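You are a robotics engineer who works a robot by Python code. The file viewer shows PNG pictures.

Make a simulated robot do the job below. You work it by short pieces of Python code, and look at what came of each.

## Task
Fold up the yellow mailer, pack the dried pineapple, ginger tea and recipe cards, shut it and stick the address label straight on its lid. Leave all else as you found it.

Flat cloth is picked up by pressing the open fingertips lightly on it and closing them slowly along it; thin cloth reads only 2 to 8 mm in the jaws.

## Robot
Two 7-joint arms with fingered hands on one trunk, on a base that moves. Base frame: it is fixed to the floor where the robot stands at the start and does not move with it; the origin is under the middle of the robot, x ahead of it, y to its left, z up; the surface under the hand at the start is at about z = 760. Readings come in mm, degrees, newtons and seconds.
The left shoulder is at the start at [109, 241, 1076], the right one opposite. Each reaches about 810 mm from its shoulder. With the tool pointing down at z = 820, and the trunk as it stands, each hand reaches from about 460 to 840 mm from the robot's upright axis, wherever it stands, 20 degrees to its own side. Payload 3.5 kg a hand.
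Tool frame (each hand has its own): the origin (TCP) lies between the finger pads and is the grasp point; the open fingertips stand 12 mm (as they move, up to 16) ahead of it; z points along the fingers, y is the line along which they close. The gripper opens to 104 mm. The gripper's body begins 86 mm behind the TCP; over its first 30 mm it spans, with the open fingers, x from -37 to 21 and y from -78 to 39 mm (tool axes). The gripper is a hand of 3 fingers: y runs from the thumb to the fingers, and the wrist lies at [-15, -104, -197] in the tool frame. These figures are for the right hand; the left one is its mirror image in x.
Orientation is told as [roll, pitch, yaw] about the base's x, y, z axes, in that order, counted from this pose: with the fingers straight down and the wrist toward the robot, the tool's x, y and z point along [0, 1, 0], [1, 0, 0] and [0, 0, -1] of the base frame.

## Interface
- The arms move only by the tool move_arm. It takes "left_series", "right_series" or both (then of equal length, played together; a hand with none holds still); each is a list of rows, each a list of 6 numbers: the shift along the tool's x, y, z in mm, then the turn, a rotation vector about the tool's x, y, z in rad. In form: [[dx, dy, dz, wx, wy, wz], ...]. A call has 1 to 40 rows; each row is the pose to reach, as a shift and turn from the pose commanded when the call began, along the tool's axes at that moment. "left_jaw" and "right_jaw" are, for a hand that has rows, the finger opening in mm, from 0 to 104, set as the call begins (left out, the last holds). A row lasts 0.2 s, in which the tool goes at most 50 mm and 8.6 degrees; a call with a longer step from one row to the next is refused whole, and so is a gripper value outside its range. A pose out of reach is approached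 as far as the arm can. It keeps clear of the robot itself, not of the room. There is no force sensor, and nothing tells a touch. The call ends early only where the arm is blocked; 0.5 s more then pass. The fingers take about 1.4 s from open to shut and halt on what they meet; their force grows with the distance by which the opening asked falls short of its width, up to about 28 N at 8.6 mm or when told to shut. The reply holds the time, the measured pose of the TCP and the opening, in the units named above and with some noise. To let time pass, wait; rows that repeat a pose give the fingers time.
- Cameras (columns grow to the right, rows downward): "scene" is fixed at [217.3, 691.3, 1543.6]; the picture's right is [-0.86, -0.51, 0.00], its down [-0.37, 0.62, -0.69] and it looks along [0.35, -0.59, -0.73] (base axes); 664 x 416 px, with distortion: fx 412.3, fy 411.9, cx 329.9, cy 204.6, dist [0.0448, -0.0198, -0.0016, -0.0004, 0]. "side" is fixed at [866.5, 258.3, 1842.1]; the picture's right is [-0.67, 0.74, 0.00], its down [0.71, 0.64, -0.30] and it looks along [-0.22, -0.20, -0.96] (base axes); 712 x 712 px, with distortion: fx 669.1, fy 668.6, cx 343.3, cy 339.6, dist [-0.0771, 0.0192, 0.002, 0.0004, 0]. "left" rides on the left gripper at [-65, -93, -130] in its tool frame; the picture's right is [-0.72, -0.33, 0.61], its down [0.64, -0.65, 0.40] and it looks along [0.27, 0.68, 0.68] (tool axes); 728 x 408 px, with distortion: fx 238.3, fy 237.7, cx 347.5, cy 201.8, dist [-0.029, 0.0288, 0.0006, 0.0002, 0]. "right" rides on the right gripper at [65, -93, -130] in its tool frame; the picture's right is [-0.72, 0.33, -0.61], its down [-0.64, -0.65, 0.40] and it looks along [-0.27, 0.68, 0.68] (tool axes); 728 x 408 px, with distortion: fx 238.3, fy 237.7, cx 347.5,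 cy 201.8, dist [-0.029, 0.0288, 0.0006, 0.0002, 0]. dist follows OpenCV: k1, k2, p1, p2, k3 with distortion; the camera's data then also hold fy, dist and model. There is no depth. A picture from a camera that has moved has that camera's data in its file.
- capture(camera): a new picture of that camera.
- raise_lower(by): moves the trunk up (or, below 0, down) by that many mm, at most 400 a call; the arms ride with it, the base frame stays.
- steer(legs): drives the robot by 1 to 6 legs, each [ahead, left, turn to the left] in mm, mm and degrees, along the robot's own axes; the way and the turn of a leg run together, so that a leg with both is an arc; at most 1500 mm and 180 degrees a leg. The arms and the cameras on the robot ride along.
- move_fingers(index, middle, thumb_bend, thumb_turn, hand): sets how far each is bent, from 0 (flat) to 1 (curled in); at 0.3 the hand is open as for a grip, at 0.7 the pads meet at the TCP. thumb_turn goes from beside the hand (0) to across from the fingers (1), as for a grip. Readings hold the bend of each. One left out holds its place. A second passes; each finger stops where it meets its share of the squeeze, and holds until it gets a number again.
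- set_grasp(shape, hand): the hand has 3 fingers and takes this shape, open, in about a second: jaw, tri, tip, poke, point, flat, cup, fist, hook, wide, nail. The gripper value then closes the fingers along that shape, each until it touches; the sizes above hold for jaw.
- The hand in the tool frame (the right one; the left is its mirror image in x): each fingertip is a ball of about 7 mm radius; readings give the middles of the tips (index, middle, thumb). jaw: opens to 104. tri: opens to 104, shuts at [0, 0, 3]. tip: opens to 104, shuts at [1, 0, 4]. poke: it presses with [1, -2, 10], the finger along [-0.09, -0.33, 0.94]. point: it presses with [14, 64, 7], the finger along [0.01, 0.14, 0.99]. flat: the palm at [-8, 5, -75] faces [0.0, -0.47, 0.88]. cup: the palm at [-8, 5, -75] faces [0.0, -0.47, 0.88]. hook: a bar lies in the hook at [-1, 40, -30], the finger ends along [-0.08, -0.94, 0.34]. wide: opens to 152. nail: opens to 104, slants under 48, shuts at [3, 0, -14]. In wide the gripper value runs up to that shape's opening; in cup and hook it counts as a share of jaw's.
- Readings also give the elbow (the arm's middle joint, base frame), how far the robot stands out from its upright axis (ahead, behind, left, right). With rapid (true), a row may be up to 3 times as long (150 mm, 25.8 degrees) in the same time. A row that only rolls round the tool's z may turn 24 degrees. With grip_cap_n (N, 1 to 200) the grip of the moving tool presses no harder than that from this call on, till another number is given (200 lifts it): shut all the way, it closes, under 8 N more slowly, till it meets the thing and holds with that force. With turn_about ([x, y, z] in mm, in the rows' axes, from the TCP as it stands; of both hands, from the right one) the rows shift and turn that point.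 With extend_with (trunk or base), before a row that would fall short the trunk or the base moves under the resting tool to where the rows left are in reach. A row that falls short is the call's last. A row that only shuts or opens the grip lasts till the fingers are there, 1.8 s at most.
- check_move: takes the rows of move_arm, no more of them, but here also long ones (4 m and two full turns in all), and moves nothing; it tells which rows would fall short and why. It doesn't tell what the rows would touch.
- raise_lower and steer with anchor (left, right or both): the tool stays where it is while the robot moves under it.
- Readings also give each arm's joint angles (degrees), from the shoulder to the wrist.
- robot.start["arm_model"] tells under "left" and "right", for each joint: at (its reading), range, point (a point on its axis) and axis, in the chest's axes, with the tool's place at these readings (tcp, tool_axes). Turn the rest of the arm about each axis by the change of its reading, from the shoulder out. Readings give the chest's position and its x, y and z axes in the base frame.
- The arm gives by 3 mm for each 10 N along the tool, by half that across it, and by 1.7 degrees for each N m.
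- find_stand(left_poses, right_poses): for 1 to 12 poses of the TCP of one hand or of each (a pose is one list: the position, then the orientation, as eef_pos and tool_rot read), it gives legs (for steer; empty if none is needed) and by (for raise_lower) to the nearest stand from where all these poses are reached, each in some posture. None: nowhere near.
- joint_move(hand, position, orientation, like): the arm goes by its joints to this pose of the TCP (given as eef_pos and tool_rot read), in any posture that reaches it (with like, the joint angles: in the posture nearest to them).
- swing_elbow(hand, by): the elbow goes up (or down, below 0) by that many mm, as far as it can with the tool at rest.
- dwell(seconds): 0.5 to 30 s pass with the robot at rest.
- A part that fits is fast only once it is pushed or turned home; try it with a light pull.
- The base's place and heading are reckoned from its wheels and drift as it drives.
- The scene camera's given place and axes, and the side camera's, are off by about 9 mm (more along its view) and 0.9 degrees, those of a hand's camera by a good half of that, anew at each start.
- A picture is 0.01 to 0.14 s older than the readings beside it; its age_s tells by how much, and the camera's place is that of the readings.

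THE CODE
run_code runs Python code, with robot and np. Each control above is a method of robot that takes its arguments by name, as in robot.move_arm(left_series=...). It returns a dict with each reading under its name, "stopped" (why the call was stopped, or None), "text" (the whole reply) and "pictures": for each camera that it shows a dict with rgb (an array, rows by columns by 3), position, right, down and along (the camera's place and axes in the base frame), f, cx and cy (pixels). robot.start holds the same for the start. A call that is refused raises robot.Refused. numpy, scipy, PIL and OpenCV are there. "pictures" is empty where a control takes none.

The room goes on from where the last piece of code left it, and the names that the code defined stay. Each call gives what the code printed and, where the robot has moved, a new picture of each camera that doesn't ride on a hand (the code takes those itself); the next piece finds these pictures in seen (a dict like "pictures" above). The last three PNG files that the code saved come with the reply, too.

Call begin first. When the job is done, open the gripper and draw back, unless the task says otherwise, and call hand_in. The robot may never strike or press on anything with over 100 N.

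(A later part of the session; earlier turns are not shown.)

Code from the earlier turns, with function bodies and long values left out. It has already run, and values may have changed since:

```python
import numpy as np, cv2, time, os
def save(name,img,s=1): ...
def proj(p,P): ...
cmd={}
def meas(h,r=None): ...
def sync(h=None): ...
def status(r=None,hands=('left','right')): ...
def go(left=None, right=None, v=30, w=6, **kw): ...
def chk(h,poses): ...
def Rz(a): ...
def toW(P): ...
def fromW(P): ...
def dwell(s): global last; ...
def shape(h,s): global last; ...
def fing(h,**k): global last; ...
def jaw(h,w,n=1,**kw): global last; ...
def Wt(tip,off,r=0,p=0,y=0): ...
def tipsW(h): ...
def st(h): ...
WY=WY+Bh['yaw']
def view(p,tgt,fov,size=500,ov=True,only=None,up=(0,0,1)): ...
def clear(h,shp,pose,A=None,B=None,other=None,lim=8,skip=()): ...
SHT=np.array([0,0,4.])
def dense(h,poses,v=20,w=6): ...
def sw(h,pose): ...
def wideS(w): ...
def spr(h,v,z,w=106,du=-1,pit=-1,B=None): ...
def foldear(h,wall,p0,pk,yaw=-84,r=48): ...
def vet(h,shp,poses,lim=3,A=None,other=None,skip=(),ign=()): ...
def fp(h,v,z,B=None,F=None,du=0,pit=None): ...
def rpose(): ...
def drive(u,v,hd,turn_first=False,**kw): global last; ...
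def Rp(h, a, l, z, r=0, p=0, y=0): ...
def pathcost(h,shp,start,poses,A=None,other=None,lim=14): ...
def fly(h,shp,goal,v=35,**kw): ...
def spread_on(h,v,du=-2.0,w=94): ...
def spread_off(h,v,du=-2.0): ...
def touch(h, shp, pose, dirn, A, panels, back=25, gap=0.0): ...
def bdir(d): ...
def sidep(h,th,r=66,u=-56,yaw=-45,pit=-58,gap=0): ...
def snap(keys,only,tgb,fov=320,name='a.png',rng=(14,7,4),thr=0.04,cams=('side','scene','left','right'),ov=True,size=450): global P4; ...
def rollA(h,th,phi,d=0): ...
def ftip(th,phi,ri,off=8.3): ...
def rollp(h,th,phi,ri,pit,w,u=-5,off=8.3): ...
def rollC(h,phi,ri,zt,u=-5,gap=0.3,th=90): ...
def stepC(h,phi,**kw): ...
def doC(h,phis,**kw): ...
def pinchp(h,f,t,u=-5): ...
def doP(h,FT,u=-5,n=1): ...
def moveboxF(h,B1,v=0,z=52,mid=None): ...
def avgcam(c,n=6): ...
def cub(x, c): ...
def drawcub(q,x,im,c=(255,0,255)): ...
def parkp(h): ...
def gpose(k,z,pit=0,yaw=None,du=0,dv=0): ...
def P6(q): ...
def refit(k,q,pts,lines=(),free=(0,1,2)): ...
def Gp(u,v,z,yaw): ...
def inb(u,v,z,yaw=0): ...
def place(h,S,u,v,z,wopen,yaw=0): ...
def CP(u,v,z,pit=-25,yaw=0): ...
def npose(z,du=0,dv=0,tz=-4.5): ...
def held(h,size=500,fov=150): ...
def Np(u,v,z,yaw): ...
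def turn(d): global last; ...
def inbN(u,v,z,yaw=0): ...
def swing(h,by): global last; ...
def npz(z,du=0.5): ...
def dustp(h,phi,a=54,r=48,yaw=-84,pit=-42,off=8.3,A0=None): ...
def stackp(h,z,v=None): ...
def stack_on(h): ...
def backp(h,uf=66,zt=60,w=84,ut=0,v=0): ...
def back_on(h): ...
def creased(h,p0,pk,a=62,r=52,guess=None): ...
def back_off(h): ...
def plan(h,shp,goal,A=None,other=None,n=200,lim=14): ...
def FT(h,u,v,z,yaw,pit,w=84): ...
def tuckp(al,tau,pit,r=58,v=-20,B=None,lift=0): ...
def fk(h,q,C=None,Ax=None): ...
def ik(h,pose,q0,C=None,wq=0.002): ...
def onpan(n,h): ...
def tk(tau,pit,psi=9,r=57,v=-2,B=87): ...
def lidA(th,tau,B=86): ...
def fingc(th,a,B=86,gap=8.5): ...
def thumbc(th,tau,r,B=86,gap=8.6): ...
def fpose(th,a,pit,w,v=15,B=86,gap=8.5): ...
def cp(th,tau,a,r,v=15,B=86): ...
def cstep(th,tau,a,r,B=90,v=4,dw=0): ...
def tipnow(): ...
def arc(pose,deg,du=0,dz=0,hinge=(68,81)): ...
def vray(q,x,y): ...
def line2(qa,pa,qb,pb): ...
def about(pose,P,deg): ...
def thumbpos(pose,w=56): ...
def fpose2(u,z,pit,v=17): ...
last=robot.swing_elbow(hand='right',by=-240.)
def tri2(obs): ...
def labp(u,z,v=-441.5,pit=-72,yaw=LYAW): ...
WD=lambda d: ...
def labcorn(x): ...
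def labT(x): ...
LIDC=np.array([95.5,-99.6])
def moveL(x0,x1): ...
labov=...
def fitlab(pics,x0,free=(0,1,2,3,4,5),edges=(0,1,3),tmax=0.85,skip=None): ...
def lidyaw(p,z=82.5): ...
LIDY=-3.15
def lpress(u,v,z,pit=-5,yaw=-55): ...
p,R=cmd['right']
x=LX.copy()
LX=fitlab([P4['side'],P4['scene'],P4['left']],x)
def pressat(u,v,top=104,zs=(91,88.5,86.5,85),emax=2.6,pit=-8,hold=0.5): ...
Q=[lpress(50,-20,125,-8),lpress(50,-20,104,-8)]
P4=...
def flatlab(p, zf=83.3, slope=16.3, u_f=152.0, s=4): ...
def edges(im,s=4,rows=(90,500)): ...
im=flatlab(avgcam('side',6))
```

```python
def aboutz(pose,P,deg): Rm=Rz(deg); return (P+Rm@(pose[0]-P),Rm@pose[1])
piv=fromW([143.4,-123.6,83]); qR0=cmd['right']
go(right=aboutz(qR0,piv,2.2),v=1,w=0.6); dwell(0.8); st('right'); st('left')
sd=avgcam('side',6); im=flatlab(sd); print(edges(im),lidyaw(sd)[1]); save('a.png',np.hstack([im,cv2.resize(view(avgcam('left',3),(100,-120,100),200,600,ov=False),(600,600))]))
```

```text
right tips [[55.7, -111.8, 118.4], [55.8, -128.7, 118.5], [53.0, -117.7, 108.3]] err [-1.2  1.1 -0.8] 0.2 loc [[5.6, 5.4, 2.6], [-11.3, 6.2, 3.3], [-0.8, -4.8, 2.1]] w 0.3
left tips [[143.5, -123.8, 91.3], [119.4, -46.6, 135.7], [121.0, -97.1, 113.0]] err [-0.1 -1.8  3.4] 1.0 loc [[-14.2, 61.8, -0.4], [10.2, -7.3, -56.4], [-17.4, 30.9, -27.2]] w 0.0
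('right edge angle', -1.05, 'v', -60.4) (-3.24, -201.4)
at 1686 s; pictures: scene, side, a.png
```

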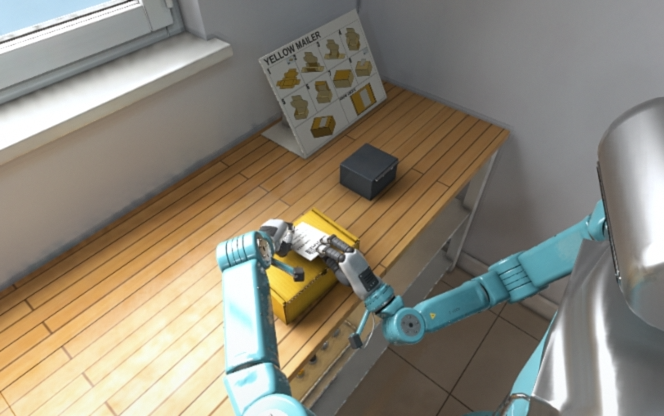

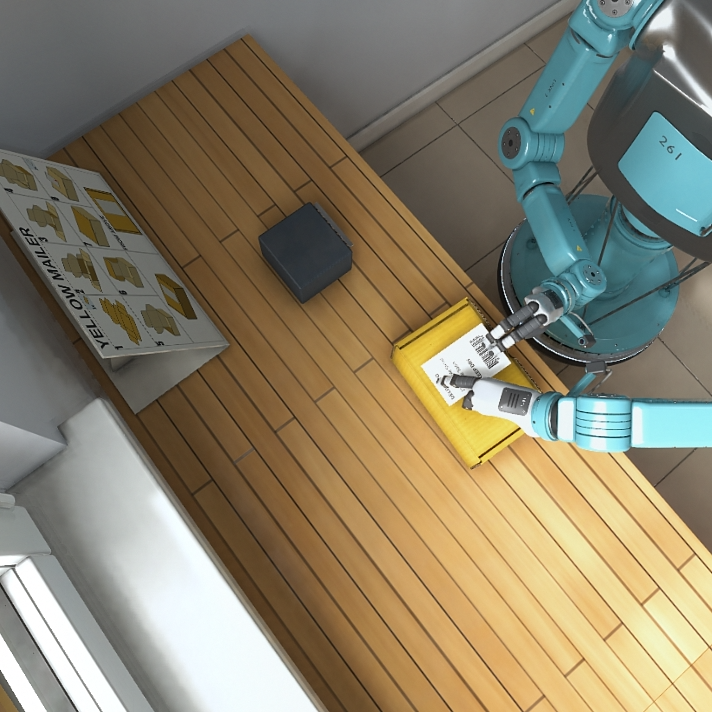

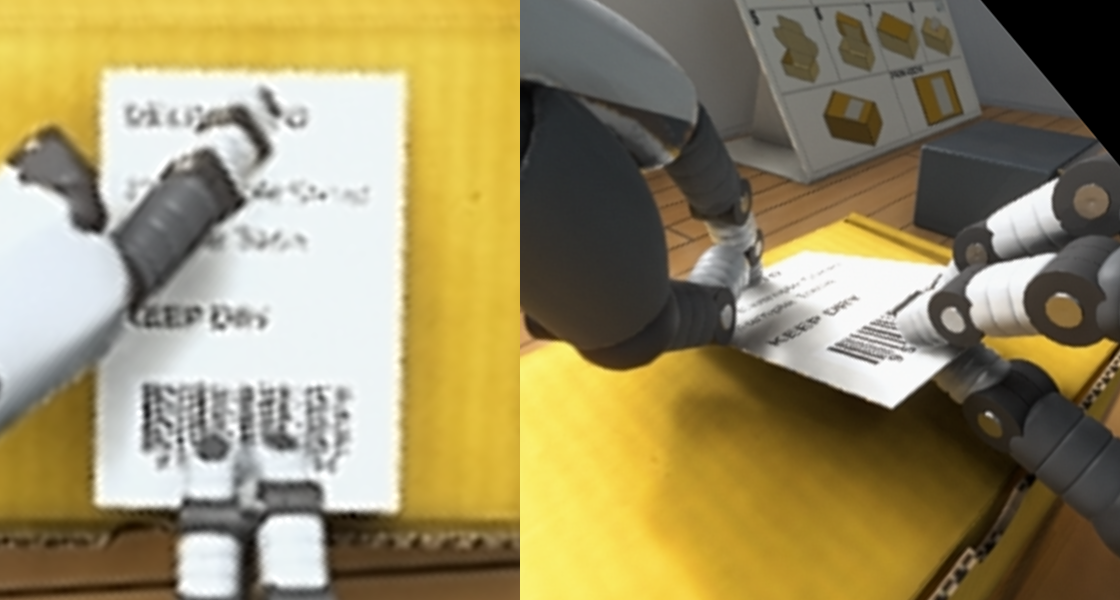

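```python
def pinchpt(pose): return pose[0]+pose[1]@[-1.5,0,3]
q=aboutz(cmd['right'],piv,0.7); print(np.round(toW(pinchpt(q)),1))
def low(q,dpit,du,dz):
    q=about(q,pinchpt(q),-dpit); return (q[0]+bdir([du,0,dz]),q[1])
qa=low(q,-8,-1.6,-6); qb=low(q,-15,-3.0,-12.5)
for x in (q,qa,qb): print(np.round(toW(pinchpt(x)),1),round(float(np.degrees(np.arcsin(-x[1][2,2]))),1),{k:d for k,d in clear('right',wideS(1),x,lim=12,other=('point',cmd['left'])).items()})
print(chk('right',dense('right',[qa,qb],v=2,w=1.5))[:100])
```

```text
[  55.9 -120.8  113.6]
[  55.9 -120.8  113.6] 11.0 {'F:t2': 6.3, 'lid:t2': 8.5, 'lid:ttip': 9.5, 'tuck:t2': 8.5, 'tuck:ttip': 10.3}
[  54.3 -120.7  107.6] 3.0 {'F:t2': -4.7, 'F:ttip': 6.5, 'F:t1': 8.6, 'lid:t2': -1.5, 'lid:ttip': 0.6, 'tuck:t2': -1.5, 'tuck:ttip': 2.2}
[  52.9 -120.6  101.1] -4.0 {'F:t2': -9.6, 'F:ttip': 4.8, 'F:t1': 7.2, 'lid:t2': -9.6, 'lid:ttip': -8.3, 'tuck:t2': -10.4, 'tuck:ttip': -2.8}
every row is in reach
right fingertips at the last pose, as now bent (base frame): [[501.0, 266.0, 8
at 1686 s; pictures: scene, side
```

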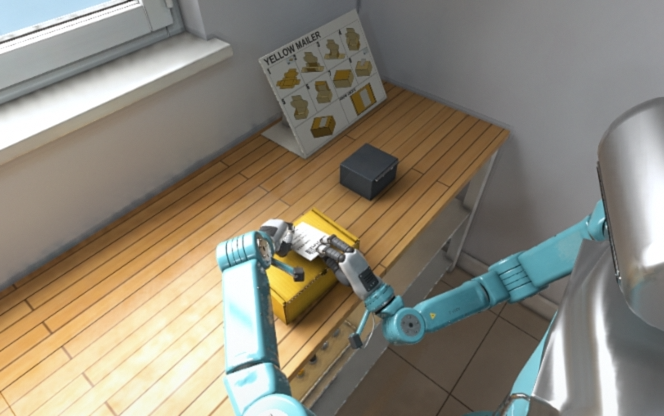

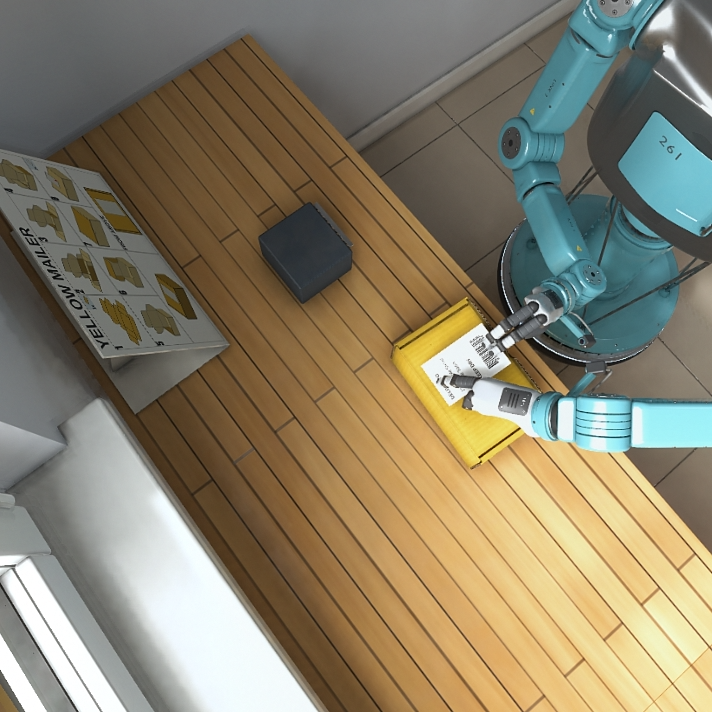

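```python
qa=low(q,8,-1.6,-6); qb=low(q,15,-3.0,-12.5)
ok=True
for x in (qa,qb):
    cl=clear('right',wideS(1),x,lim=12,other=('point',cmd['left'])); print(np.round(toW(pinchpt(x)),1),round(float(np.degrees(np.arcsin(-x[1][2,2]))),1),cl); ok&=min(cl.values(),default=9)>0.5
c=chk('right',dense('right',[qa,qb],v=2,w=1.5)); print(c[:60])
ims=[]
if ok and c.startswith('every'):
    for x,sl in ((qa,14),(qb,10)):
        go(right=x,v=1.5,w=1.5); dwell(0.7); st('right')
        sd=avgcam('side',6); im=flatlab(sd,slope=sl); print(edges(im),lidyaw(sd)[1])
        ims+= [im,view(avgcam('left',3),(100,-120,100),170,600,ov=False)]
    save('a.png',np.hstack(ims))
```

```text
[  54.3 -120.7  107.6] 19.0 {'F:t2': 5.2, 'F:ttip': 8.1, 'lid:t2': 6.1, 'lid:ttip': 6.8, 'tuck:t2': 6.2, 'tuck:ttip': 6.9}
[  52.9 -120.6  101.1] 26.0 {'F:t2': 2.4, 'F:ttip': 3.8, 'lid:t2': 2.7, 'lid:ttip': 3.4, 'tuck:t2': 2.7, 'tuck:ttip': 3.4}
every row is in reach
right fingertips at the last pose, as 
right tips [[56.2, -112.7, 112.1], [55.0, -130.1, 112.5], [50.7, -119.1, 102.9]] err [-1.3  0.7 -0.5] 0.3 loc [[6.1, 5.4, 4.3], [-11.3, 6.2, 3.3], [-0.8, -4.8, 2.1]] w 0.2
('right edge angle', -0.63, 'v', -60.9) (-3.24, -201.4)
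right tips [[53.6, -112.3, 104.3], [53.3, -129.7, 105.3], [46.5, -118.2, 94.9]] err [-2.3  1.  -0.8] 0.2 loc [[6.1, 4.6, 3.7], [-11.3, 6.2, 3.3], [-0.4, -6.7, 1.6]] w 0.0
('right edge angle', -0.57, 'v', -60.9) (-3.24, -201.4)
at 1690 s; pictures: scene, side
```

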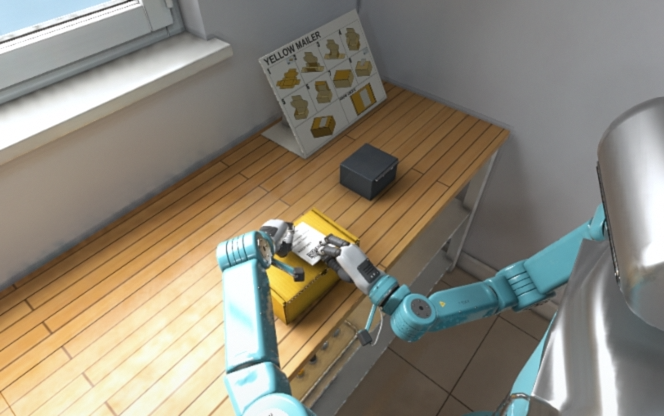

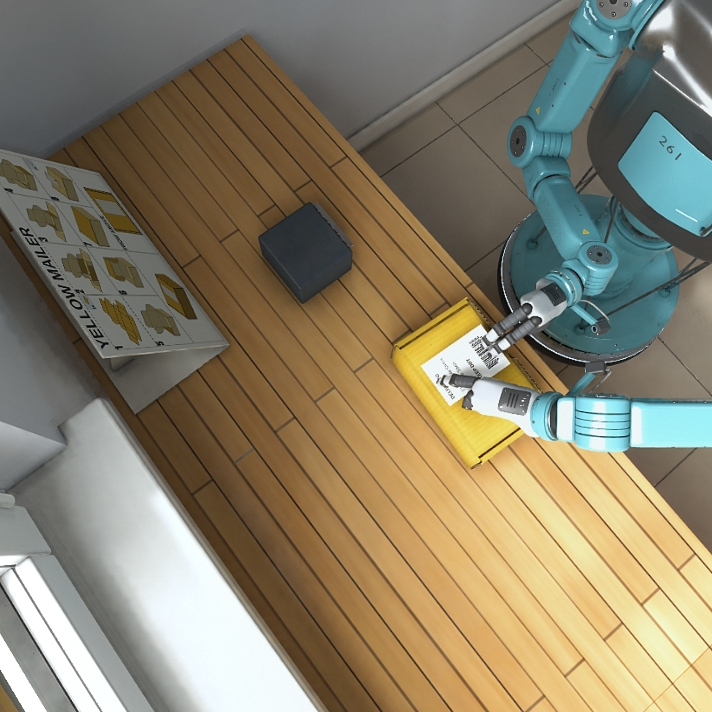

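```python
save('b.png',np.hstack([ims[2],ims[3],view(avgcam('right',3),(80,-120,92),170,600,ov=False)]))
```

```text
at 1690 s; pictures: b.png
```

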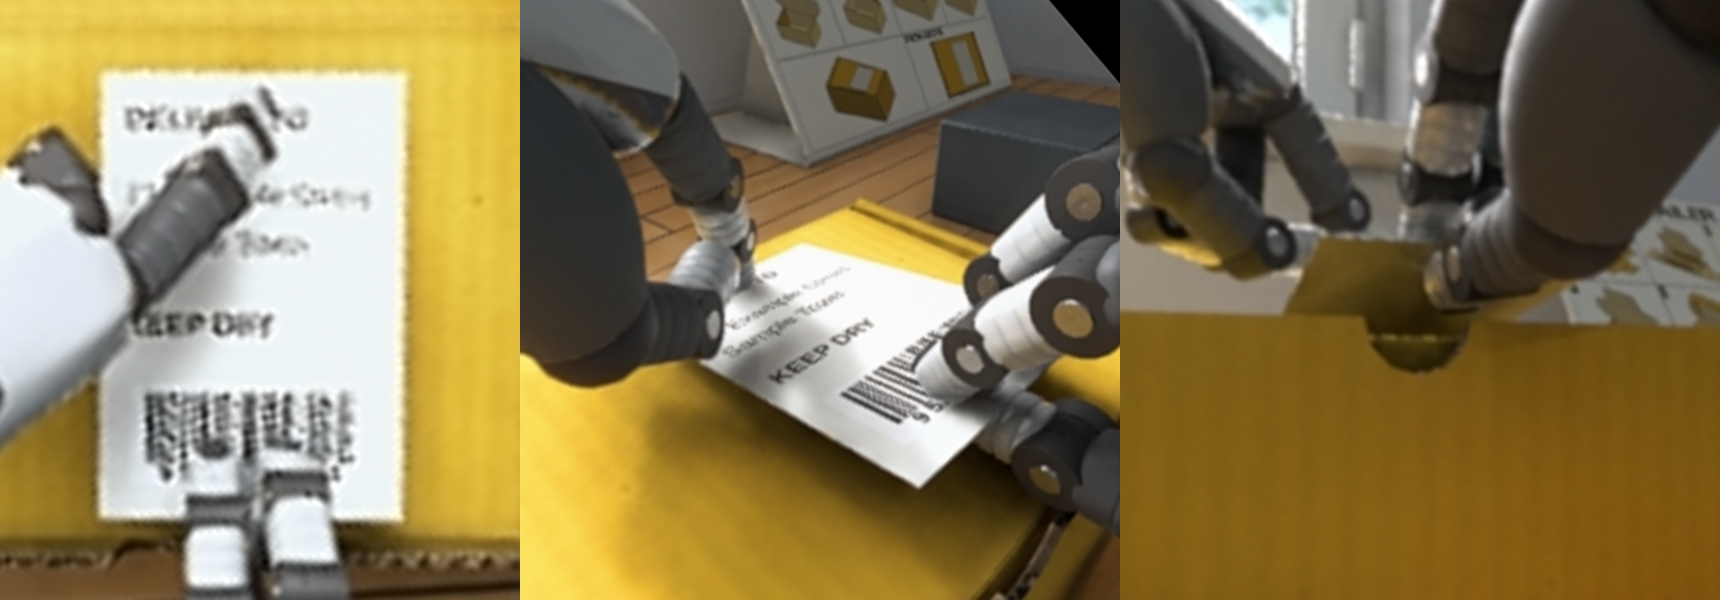

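```python
print(last['right_bend'])
fing('right',index=0.55,middle=0.55); st('right')
sd=avgcam('side',4); im0=flatlab(sd,slope=10); print(edges(im0))
p,R=cmd['right']; dl=lambda u,z:Rz(WY+LIDY)@np.array([u,0,z],float)
go(right=(p+dl(-10,0.5),R),v=1.5); dwell(0.5); st('right')
v1=view(avgcam('left',3),(100,-120,95),170,600,ov=False)
go(right=(p+dl(-26,1.5),R),v=2); dwell(0.8); st('right')
sd=avgcam('side',6); im=flatlab(sd,slope=0); print(edges(im),lidyaw(sd)[1])
save('b.png',np.hstack([v1,im,view(avgcam('left',3),(100,-120,95),170,600,ov=False)]))
```

```text
[0.71, 0.71, 0.71, 1.0]
right tips [[60.9, -113.2, 120.1], [61.9, -130.6, 122.2], [48.1, -118.1, 95.4]] err [-2.2  0.9 -1. ] 0.2 loc [[6.1, 22.2, 3.2], [-11.2, 25.3, 3.5], [-0.1, -5.4, 2.7]] w 13.8
('right edge angle', -0.62, 'v', -60.9)
right tips [[53.5, -112.8, 121.0], [52.8, -130.7, 122.1], [39.1, -118.2, 95.3]] err [-1.3  0.2 -1.6] 0.2 loc [[6.7, 23.8, 4.2], [-11.2, 25.3, 3.5], [-0.1, -5.4, 2.7]] w 15.8
right tips [[38.3, -112.5, 125.2], [38.0, -129.5, 124.7], [22.8, -117.2, 95.4]] err [-1.1  0.1 -1.2] 0.3 loc [[6.4, 26.6, 3.6], [-10.6, 26.8, 3.8], [0.1, -6.7, 2.9]] w 18.9
('right edge angle', -0.62, 'v', -60.2) (-3.25, -201.4)
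at 1698 s; pictures: scene, side, b.png
```

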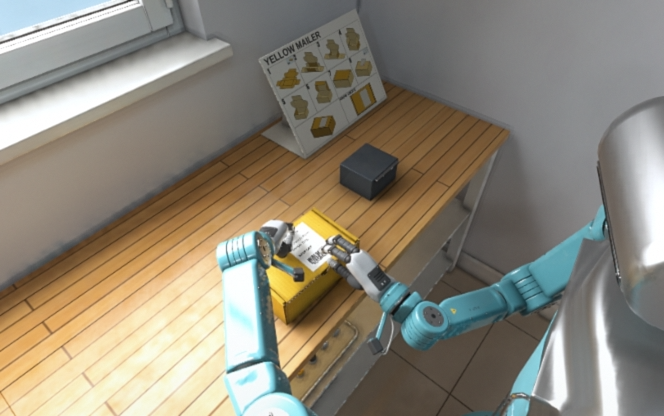

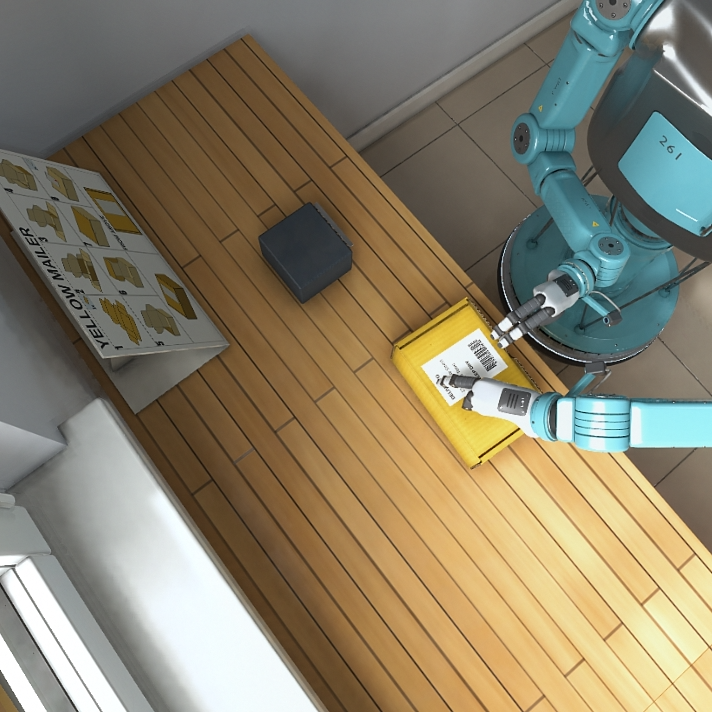

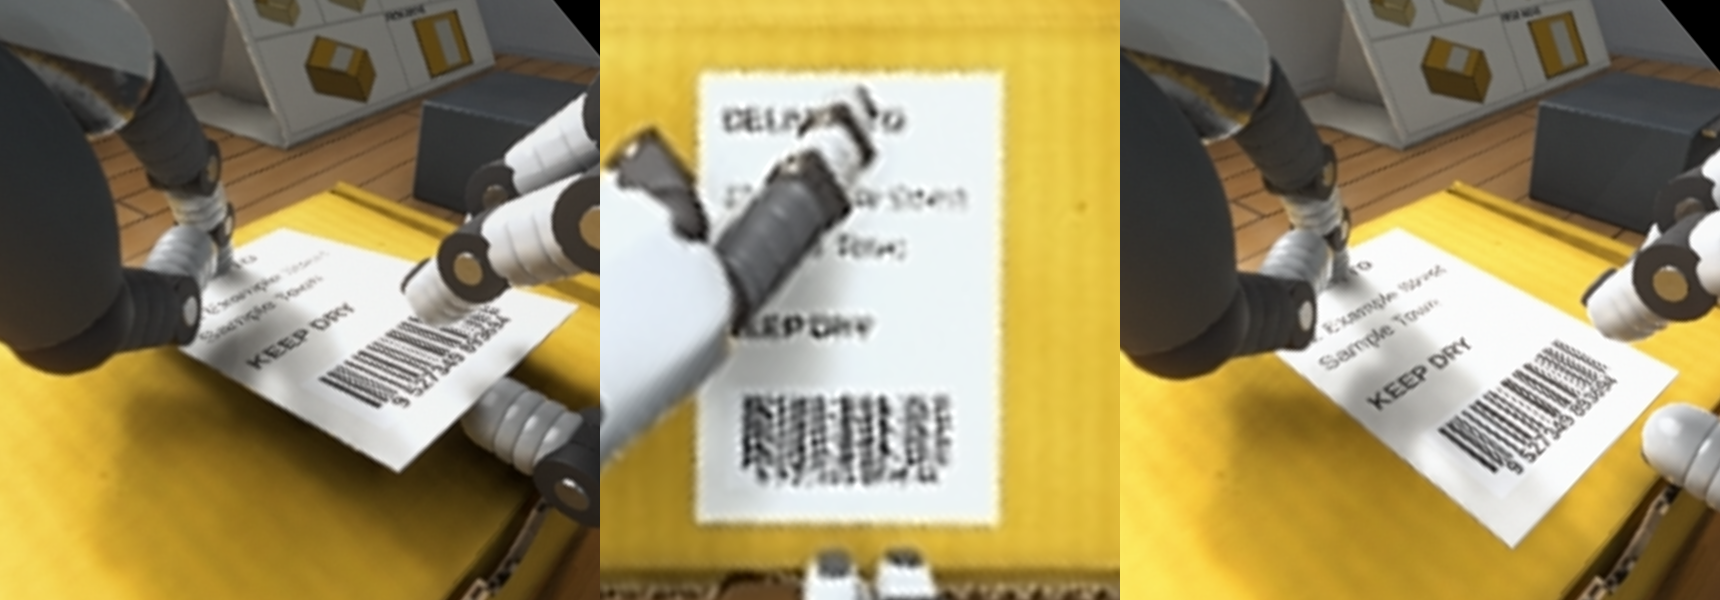

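```python
p,R=cmd['right']
Q=[(p+dl(-22,8),R),(p+dl(-45,45)+WD([0,-50,0]),R),Wt((10,-290,150),SHT,0,-66,0)]
print([sw('right',x) for x in Q])
if vet('right',wideS(20),Q,lim=10,other=('point',cmd['left'])): go(right=Q,v=12)
def dab(u,v,dep=3.2,pit=-8):
    p,R=cmd['left']; go(left=[(p+[0,0,97-toW(p+R@[-13.8,62.3,0])[2]],R),lpress(u,v,97,pit)],v=8)
    z=90.0
    for k in range(5):
        go(left=lpress(u,v,z,pit),v=2.5); dwell(0.5); t=tipsW('left')[0]
        if t[2]-z>dep or z<83: break
        z-=2
    print((u,v),'z',z,'tip',np.round(t,1))
for u in (27,4,-20,-45): dab(u,-22)
p,R=cmd['left']; go(left=(p+[0,0,14],R),v=4)
sd=avgcam('side',6); im=flatlab(sd,slope=0)
save('b.png',np.hstack([im,view(avgcam('left',3),(100,-120,85),200,600,ov=False),view(avgcam('right',3),(90,-120,75),260,600,ov=False)]))
```

```text
[394, 329, 277]
right 13 rows {'F:ttip': (7.0, 0)} OK
(27, -22) z 84.0 tip [ 119.6 -123.7   88.2]
(4, -22) z 82.0 tip [  99.  -123.7   86. ]
(-20, -22) z 84.0 tip [  73.6 -121.1   88.5]
(-45, -22) z 82.0 tip [  48.5 -119.3   86. ]
at 1730 s; pictures: scene, side, b.png
```

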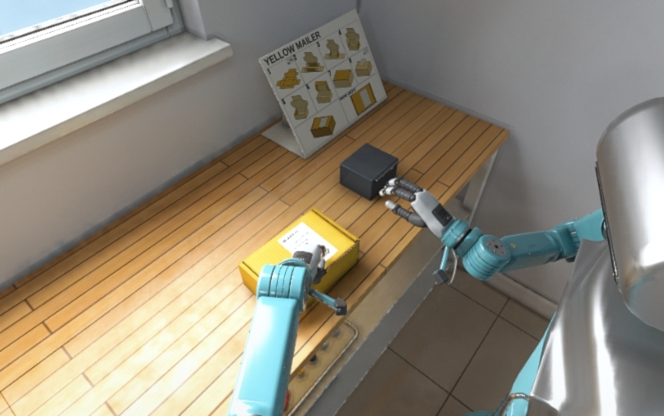

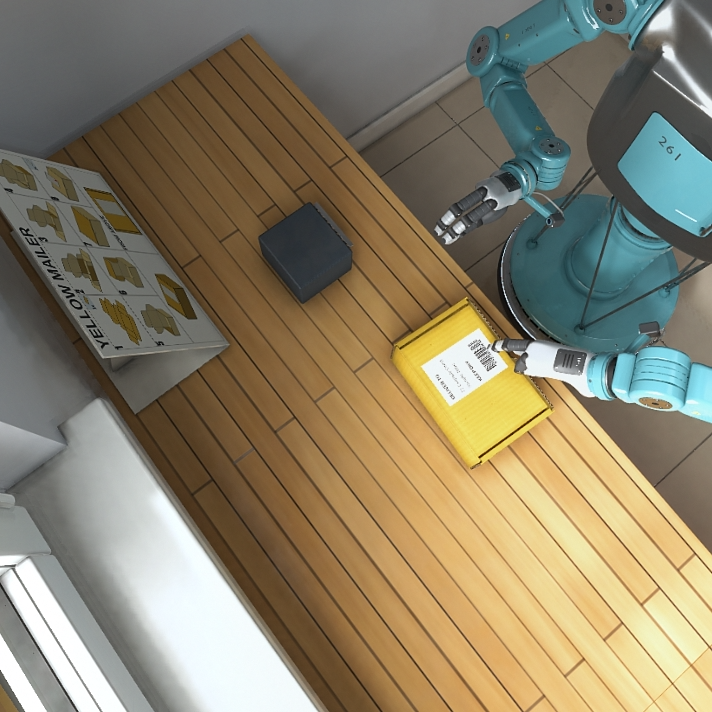

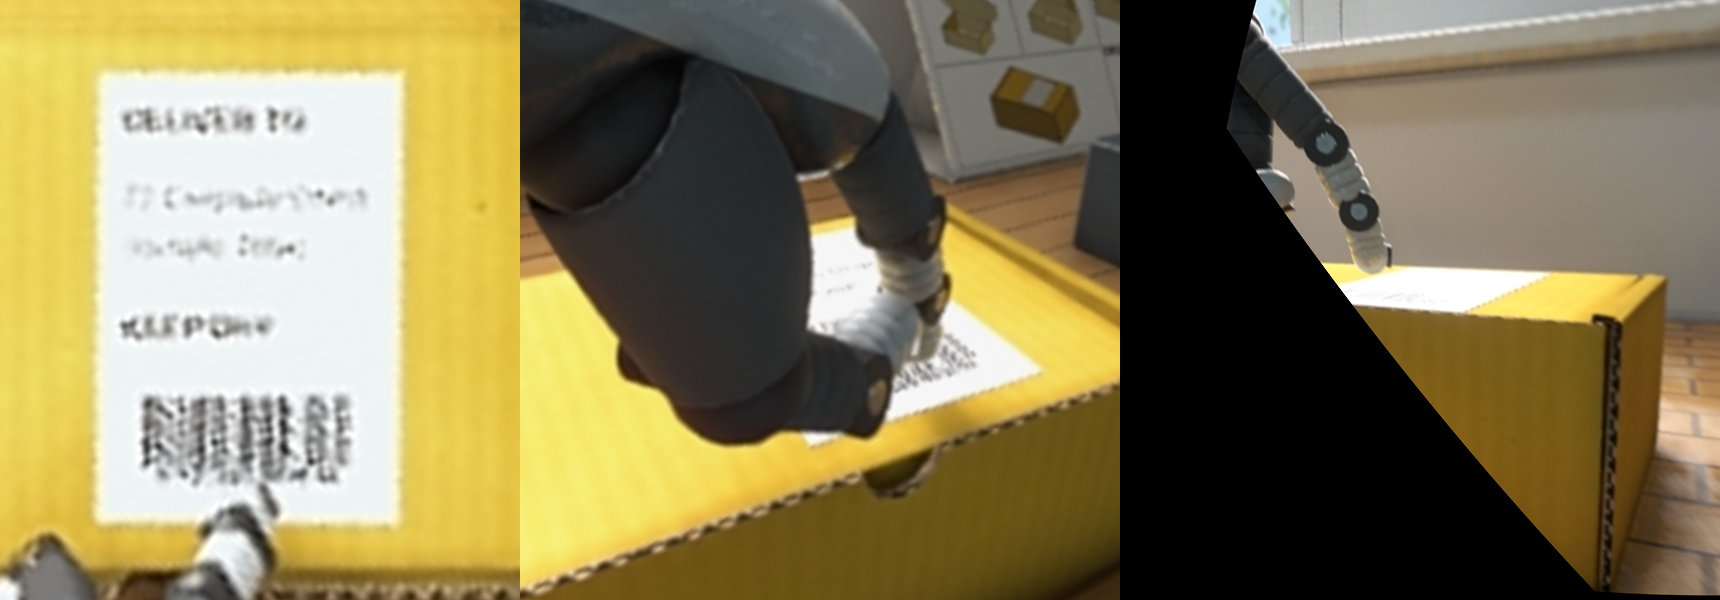

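```python
for u,v in [(-46,-50),(-23,-50),(0,-50),(23,-50),(47,-50),(47,6),(23,6),(0,6),(-23,6),(-46,6)]: dab(u,v)
p,R=cmd['left']; go(left=(p+[0,0,16],R),v=4)
go(left=lpress(-10,110,160,-8),v=15); dwell(0.5)
sd=avgcam('side',6); im=flatlab(sd,slope=0,zf=82.5); print(edges(im),lidyaw(sd))
save('b.png',np.hstack([im,view(avgcam('left',3),(95,-110,80),260,600,ov=False),view(avgcam('right',3),(90,-120,75),260,600,ov=False)]))
```

```text
(-46, -50) z 82.0 tip [  45.9 -146.8   84.9]
(-23, -50) z 82.0 tip [  70.  -148.8   87. ]
(0, -50) z 84.0 tip [  91.9 -151.    87.4]
(23, -50) z 84.0 tip [ 114.6 -151.8   88.8]
(47, -50) z 86.0 tip [ 139.4 -152.4   89.3]
(47, 6) z 84.0 tip [141.6 -96.8  87.3]
(23, 6) z 84.0 tip [116.7 -95.7  88.9]
(0, 6) z 82.0 tip [ 94.7 -94.2  84.9]
(-23, 6) z 82.0 tip [ 71.3 -93.3  84.3]
(-46, 6) z 82.0 tip [ 48.6 -90.1  84.6]
('right edge angle', -0.44, 'v', -60.6) [(-3.16, 2.2), (-3.31, -201.5)]
at 1801 s; pictures: scene, side, b.png
```

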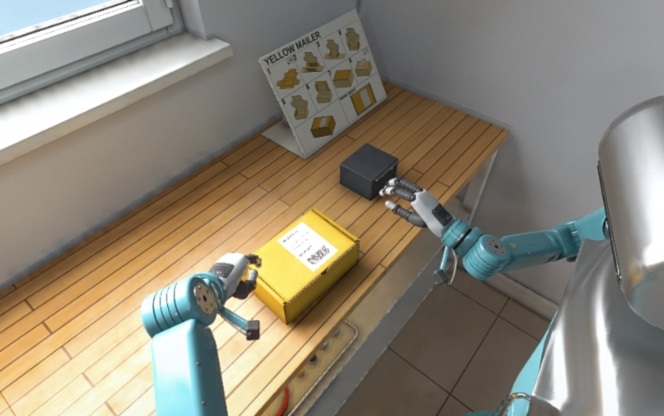

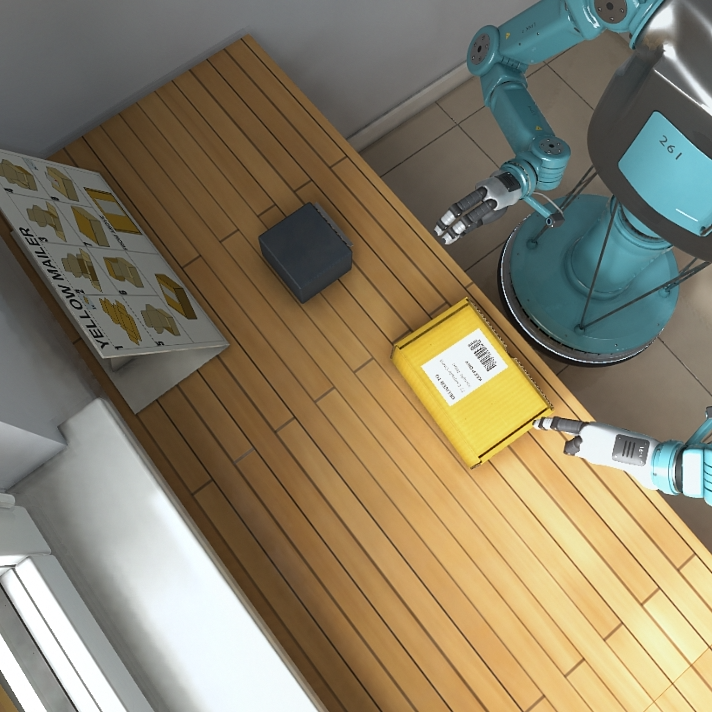

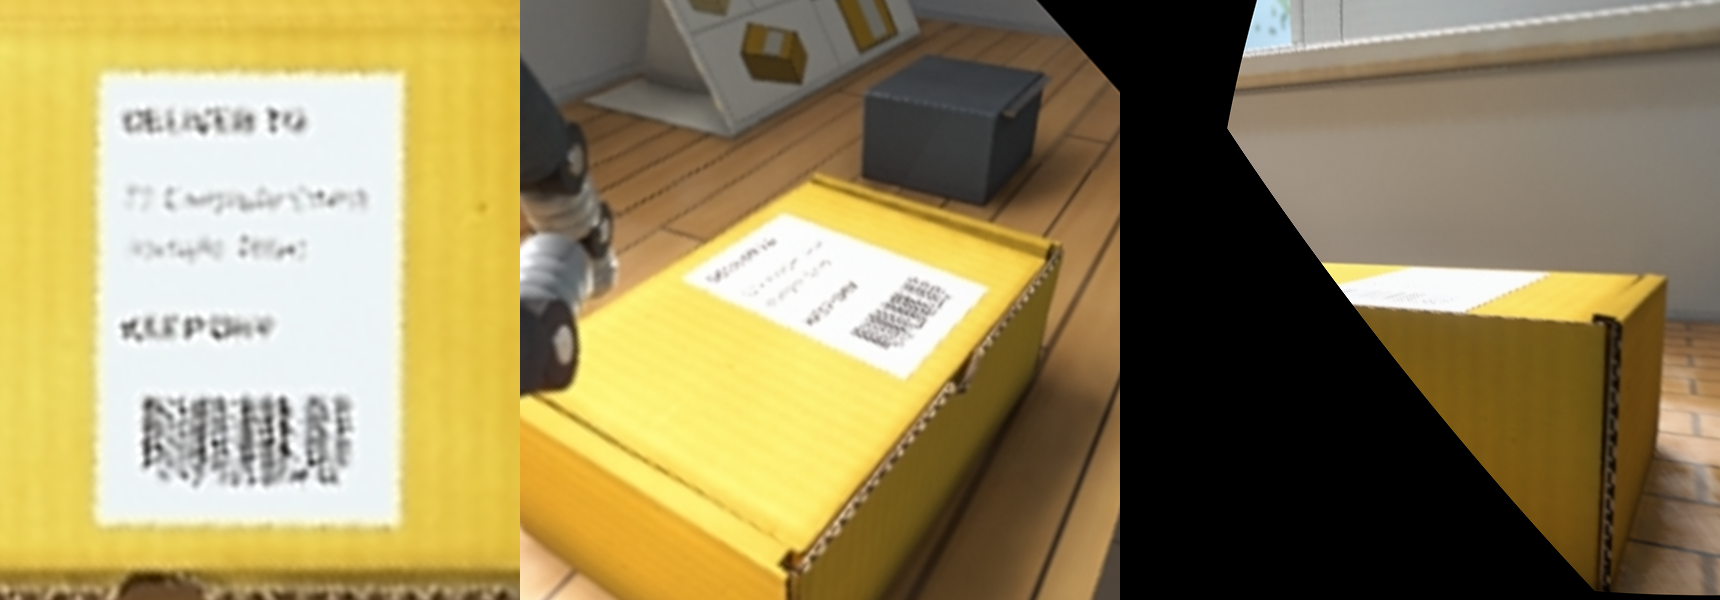

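```python
go(left=lpress(35,-22,110,-8),v=15); go(left=lpress(35,-22,95,-8),v=5)
go(left=lpress(35,-22,87,-8),v=2); dwell(0.5); st('left')
go(left=lpress(35,-13,87,-8),v=1.5); dwell(0.5); st('left')
p,R=cmd['left']; go(left=(p+[0,0,16],R),v=3)
go(left=lpress(-10,110,160,-8),v=15); dwell(0.5)
sd=avgcam('side',6); im2=flatlab(sd,slope=0,zf=82.5); print(edges(im2),lidyaw(sd))
save('b.png',np.hstack([im,im2,np.clip(128+2*(im2.astype(int)-im),0,255).astype(np.uint8)]))
```

```text
left tips [[126.0, -123.7, 88.3], [102.0, -45.7, 133.5], [103.4, -96.0, 110.3]] err [-2.7  0.7  0.5] 0.5 loc [[-14.7, 62.9, -0.2], [10.2, -7.3, -56.4], [-17.4, 30.9, -27.2]] w 0.0
left tips [[128.4, -115.4, 88.7], [103.8, -37.4, 133.6], [105.1, -87.8, 110.4]] err [-1.5 -0.1  0.6] 0.6 loc [[-13.9, 63.3, -0.4], [10.2, -7.3, -56.4], [-17.4, 30.9, -27.2]] w 96.1
('right edge angle', -0.43, 'v', -60.5) [(-3.06, 2.1), (-3.29, -201.5)]
at 1812 s; pictures: scene, side, b.png
```

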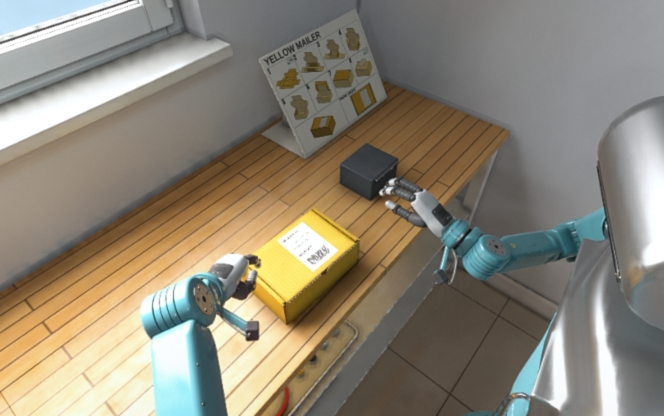

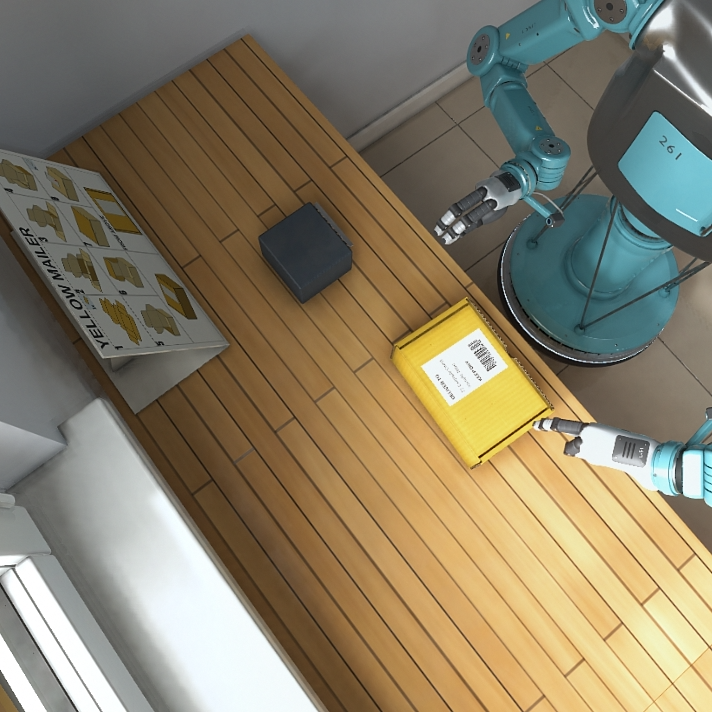

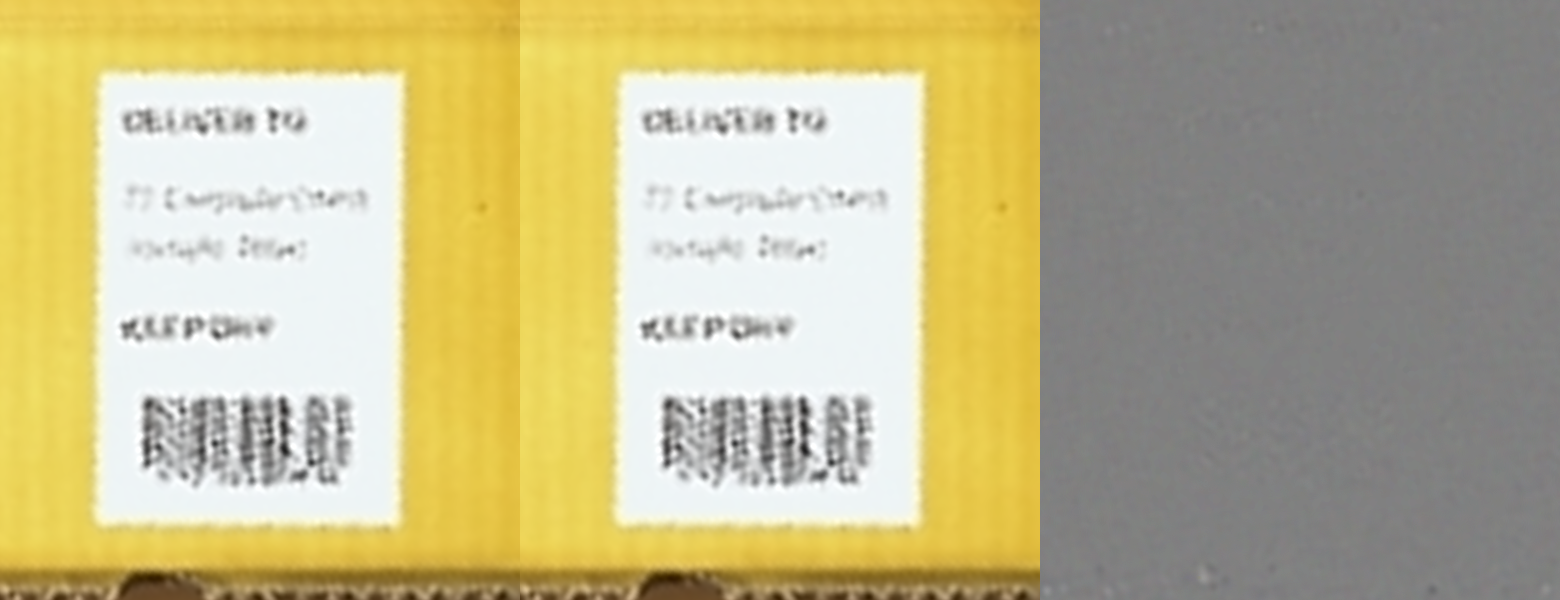

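```python
go(left=lpress(38,-22,110,-8),v=15); go(left=lpress(38,-22,95,-8),v=5)
go(left=lpress(38,-22,84.5,-8),v=2); dwell(0.5); st('left')
go(left=lpress(38,-13,84.5,-8),v=1.5); dwell(0.5); st('left')
p,R=cmd['left']; go(left=(p+[0,0,18],R),v=3)
go(left=lpress(-10,110,160,-8),v=15); dwell(0.5)
sd=avgcam('side',6); im2=flatlab(sd,slope=0,zf=82.5); print(edges(im2),lidyaw(sd))
save('b.png',np.hstack([im,im2,np.clip(128+2*(im2.astype(int)-im),0,255).astype(np.uint8)]))
```

```text
left tips [[131.3, -123.9, 86.8], [106.3, -46.0, 132.0], [107.9, -96.4, 109.0]] err [-1.2  0.4  1.6] 0.7 loc [[-14.0, 63.1, 0.2], [10.2, -7.3, -56.4], [-17.4, 30.9, -27.2]] w 0.1
left tips [[129.1, -117.9, 88.6], [105.1, -39.3, 133.4], [106.5, -89.7, 110.5]] err [-3. -2.  3.] 0.8 loc [[-14.9, 63.2, -0.1], [10.2, -7.3, -56.4], [-17.4, 30.9, -27.2]] w 0.1
('right edge angle', -0.44, 'v', -60.5) [(-3.1, 2.2), (-3.28, -201.5)]
at 1824 s; pictures: scene, side, b.png
```

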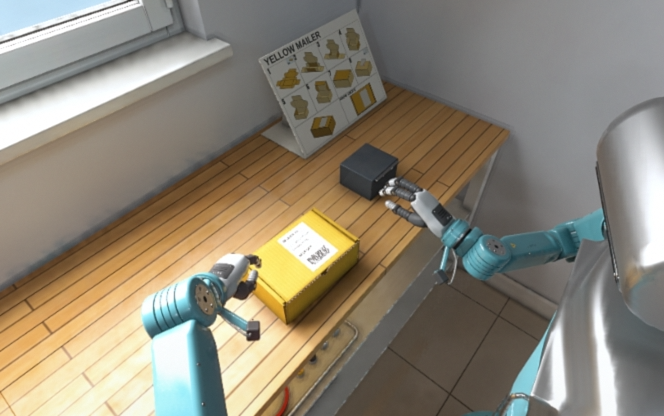

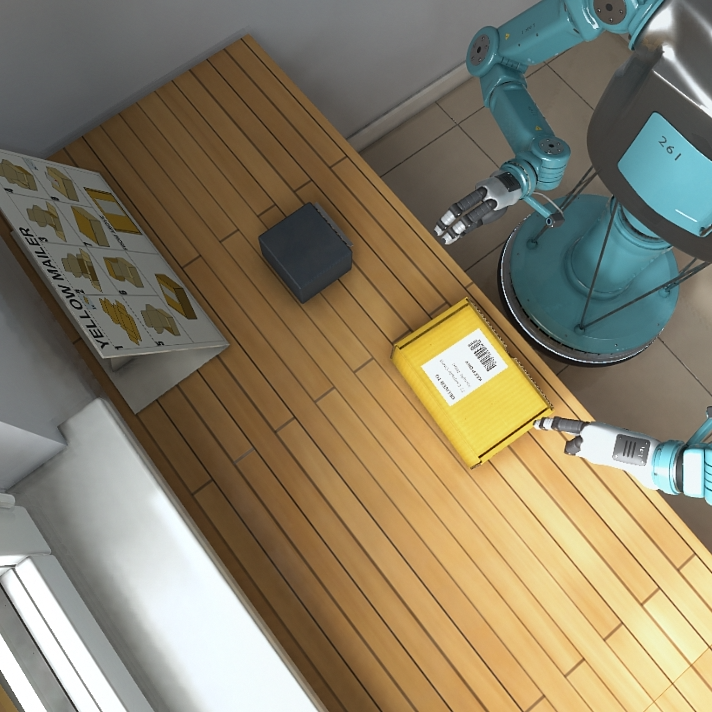

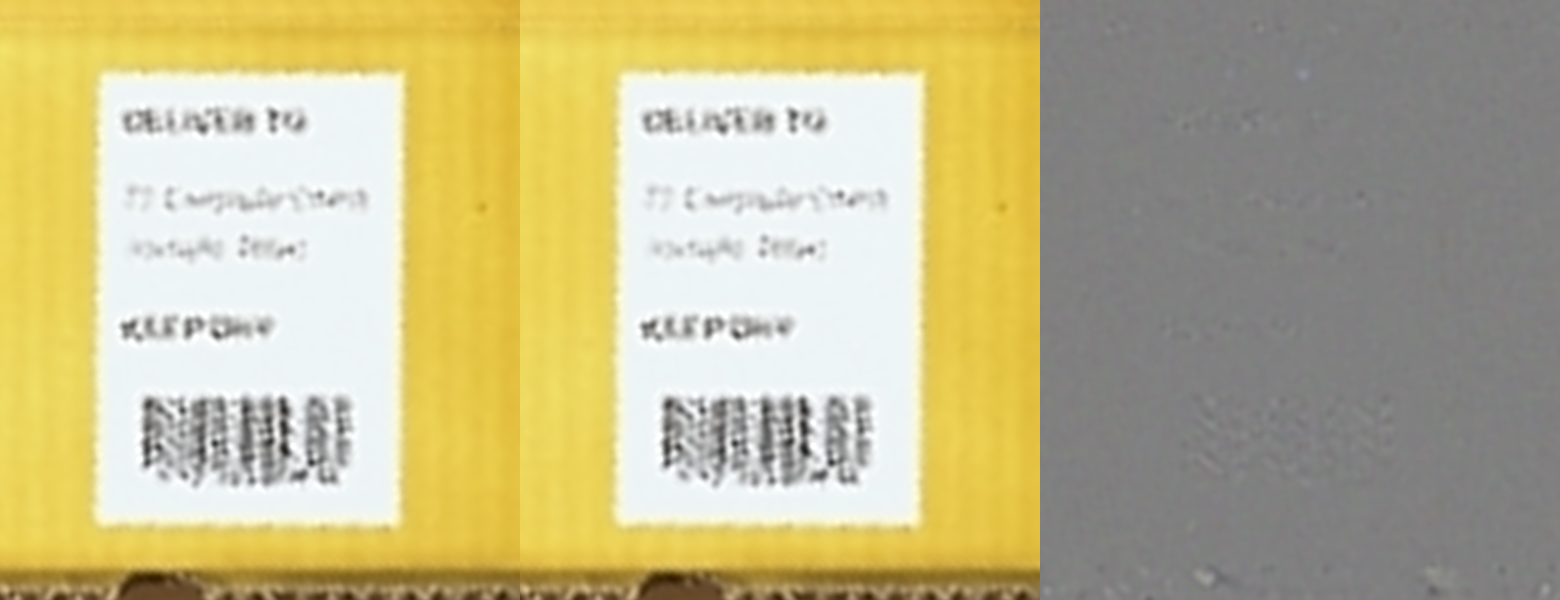

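```python
PB={c:avgcam(c,4) for c in ('side','scene')}
go(left=lpress(-60,200,200,-15),v=20)
shape('left','jaw'); jaw('left',104,grip_cap_n=200); jaw('right',104,grip_cap_n=200); dwell(1.0)
H0={c:avgcam(c,3) for c in ('left','right')}
last=robot.steer(legs=[[-120.,0.,0.]]); sync(); print(last['stopped'])
dwell(20)
PC={c:avgcam(c,4) for c in ('side','scene')}
s0=robot.start['pictures']
save('a.png',np.hstack([s0['side']['rgb'],PC['side']['rgb']]))
save('b.png',np.hstack([cv2.resize(x,None,fx=1.4,fy=1.4) for x in (s0['scene']['rgb'],PC['scene']['rgb'])]))
t=(95,-100,60)
save('c.png',np.hstack([view(PB['scene'],t,300,480,ov=False),view(PC['scene'],t,300,480,ov=False),view(PC['side'],t,300,480,ov=False,up=Rz(WY)@[1,0,0]),view(H0['left'],t,320,480,ov=False)]))
print(edges(flatlab(PC['side'],slope=0,zf=82.5)),lidyaw(PC['side'])); status()
```

```text
None
('right edge angle', -0.42, 'v', -60.7) [(-3.04, 2.1), (-3.29, -201.5)]
left [400.3, 551.1, 941.9] [0.1, -15.2, -65.8] w 95.6 err [-0.2  0.1 -0.4] 0.0 q [89.1, 60.9, -65.8, 88.4, 116.0, -59.9, -43.4]
right [303.5, 110.4, 910.2] [0.2, -66.0, -11.0] w 98.0 err [-0.2  0.1 -0.4] 0.1 q [16.0, 34.8, -43.2, 134.8, -67.4, -62.9, 75.4]
t 1855.4 stopped None
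at 1856 s; pictures: scene, side, a.png, b.png, c.png
```

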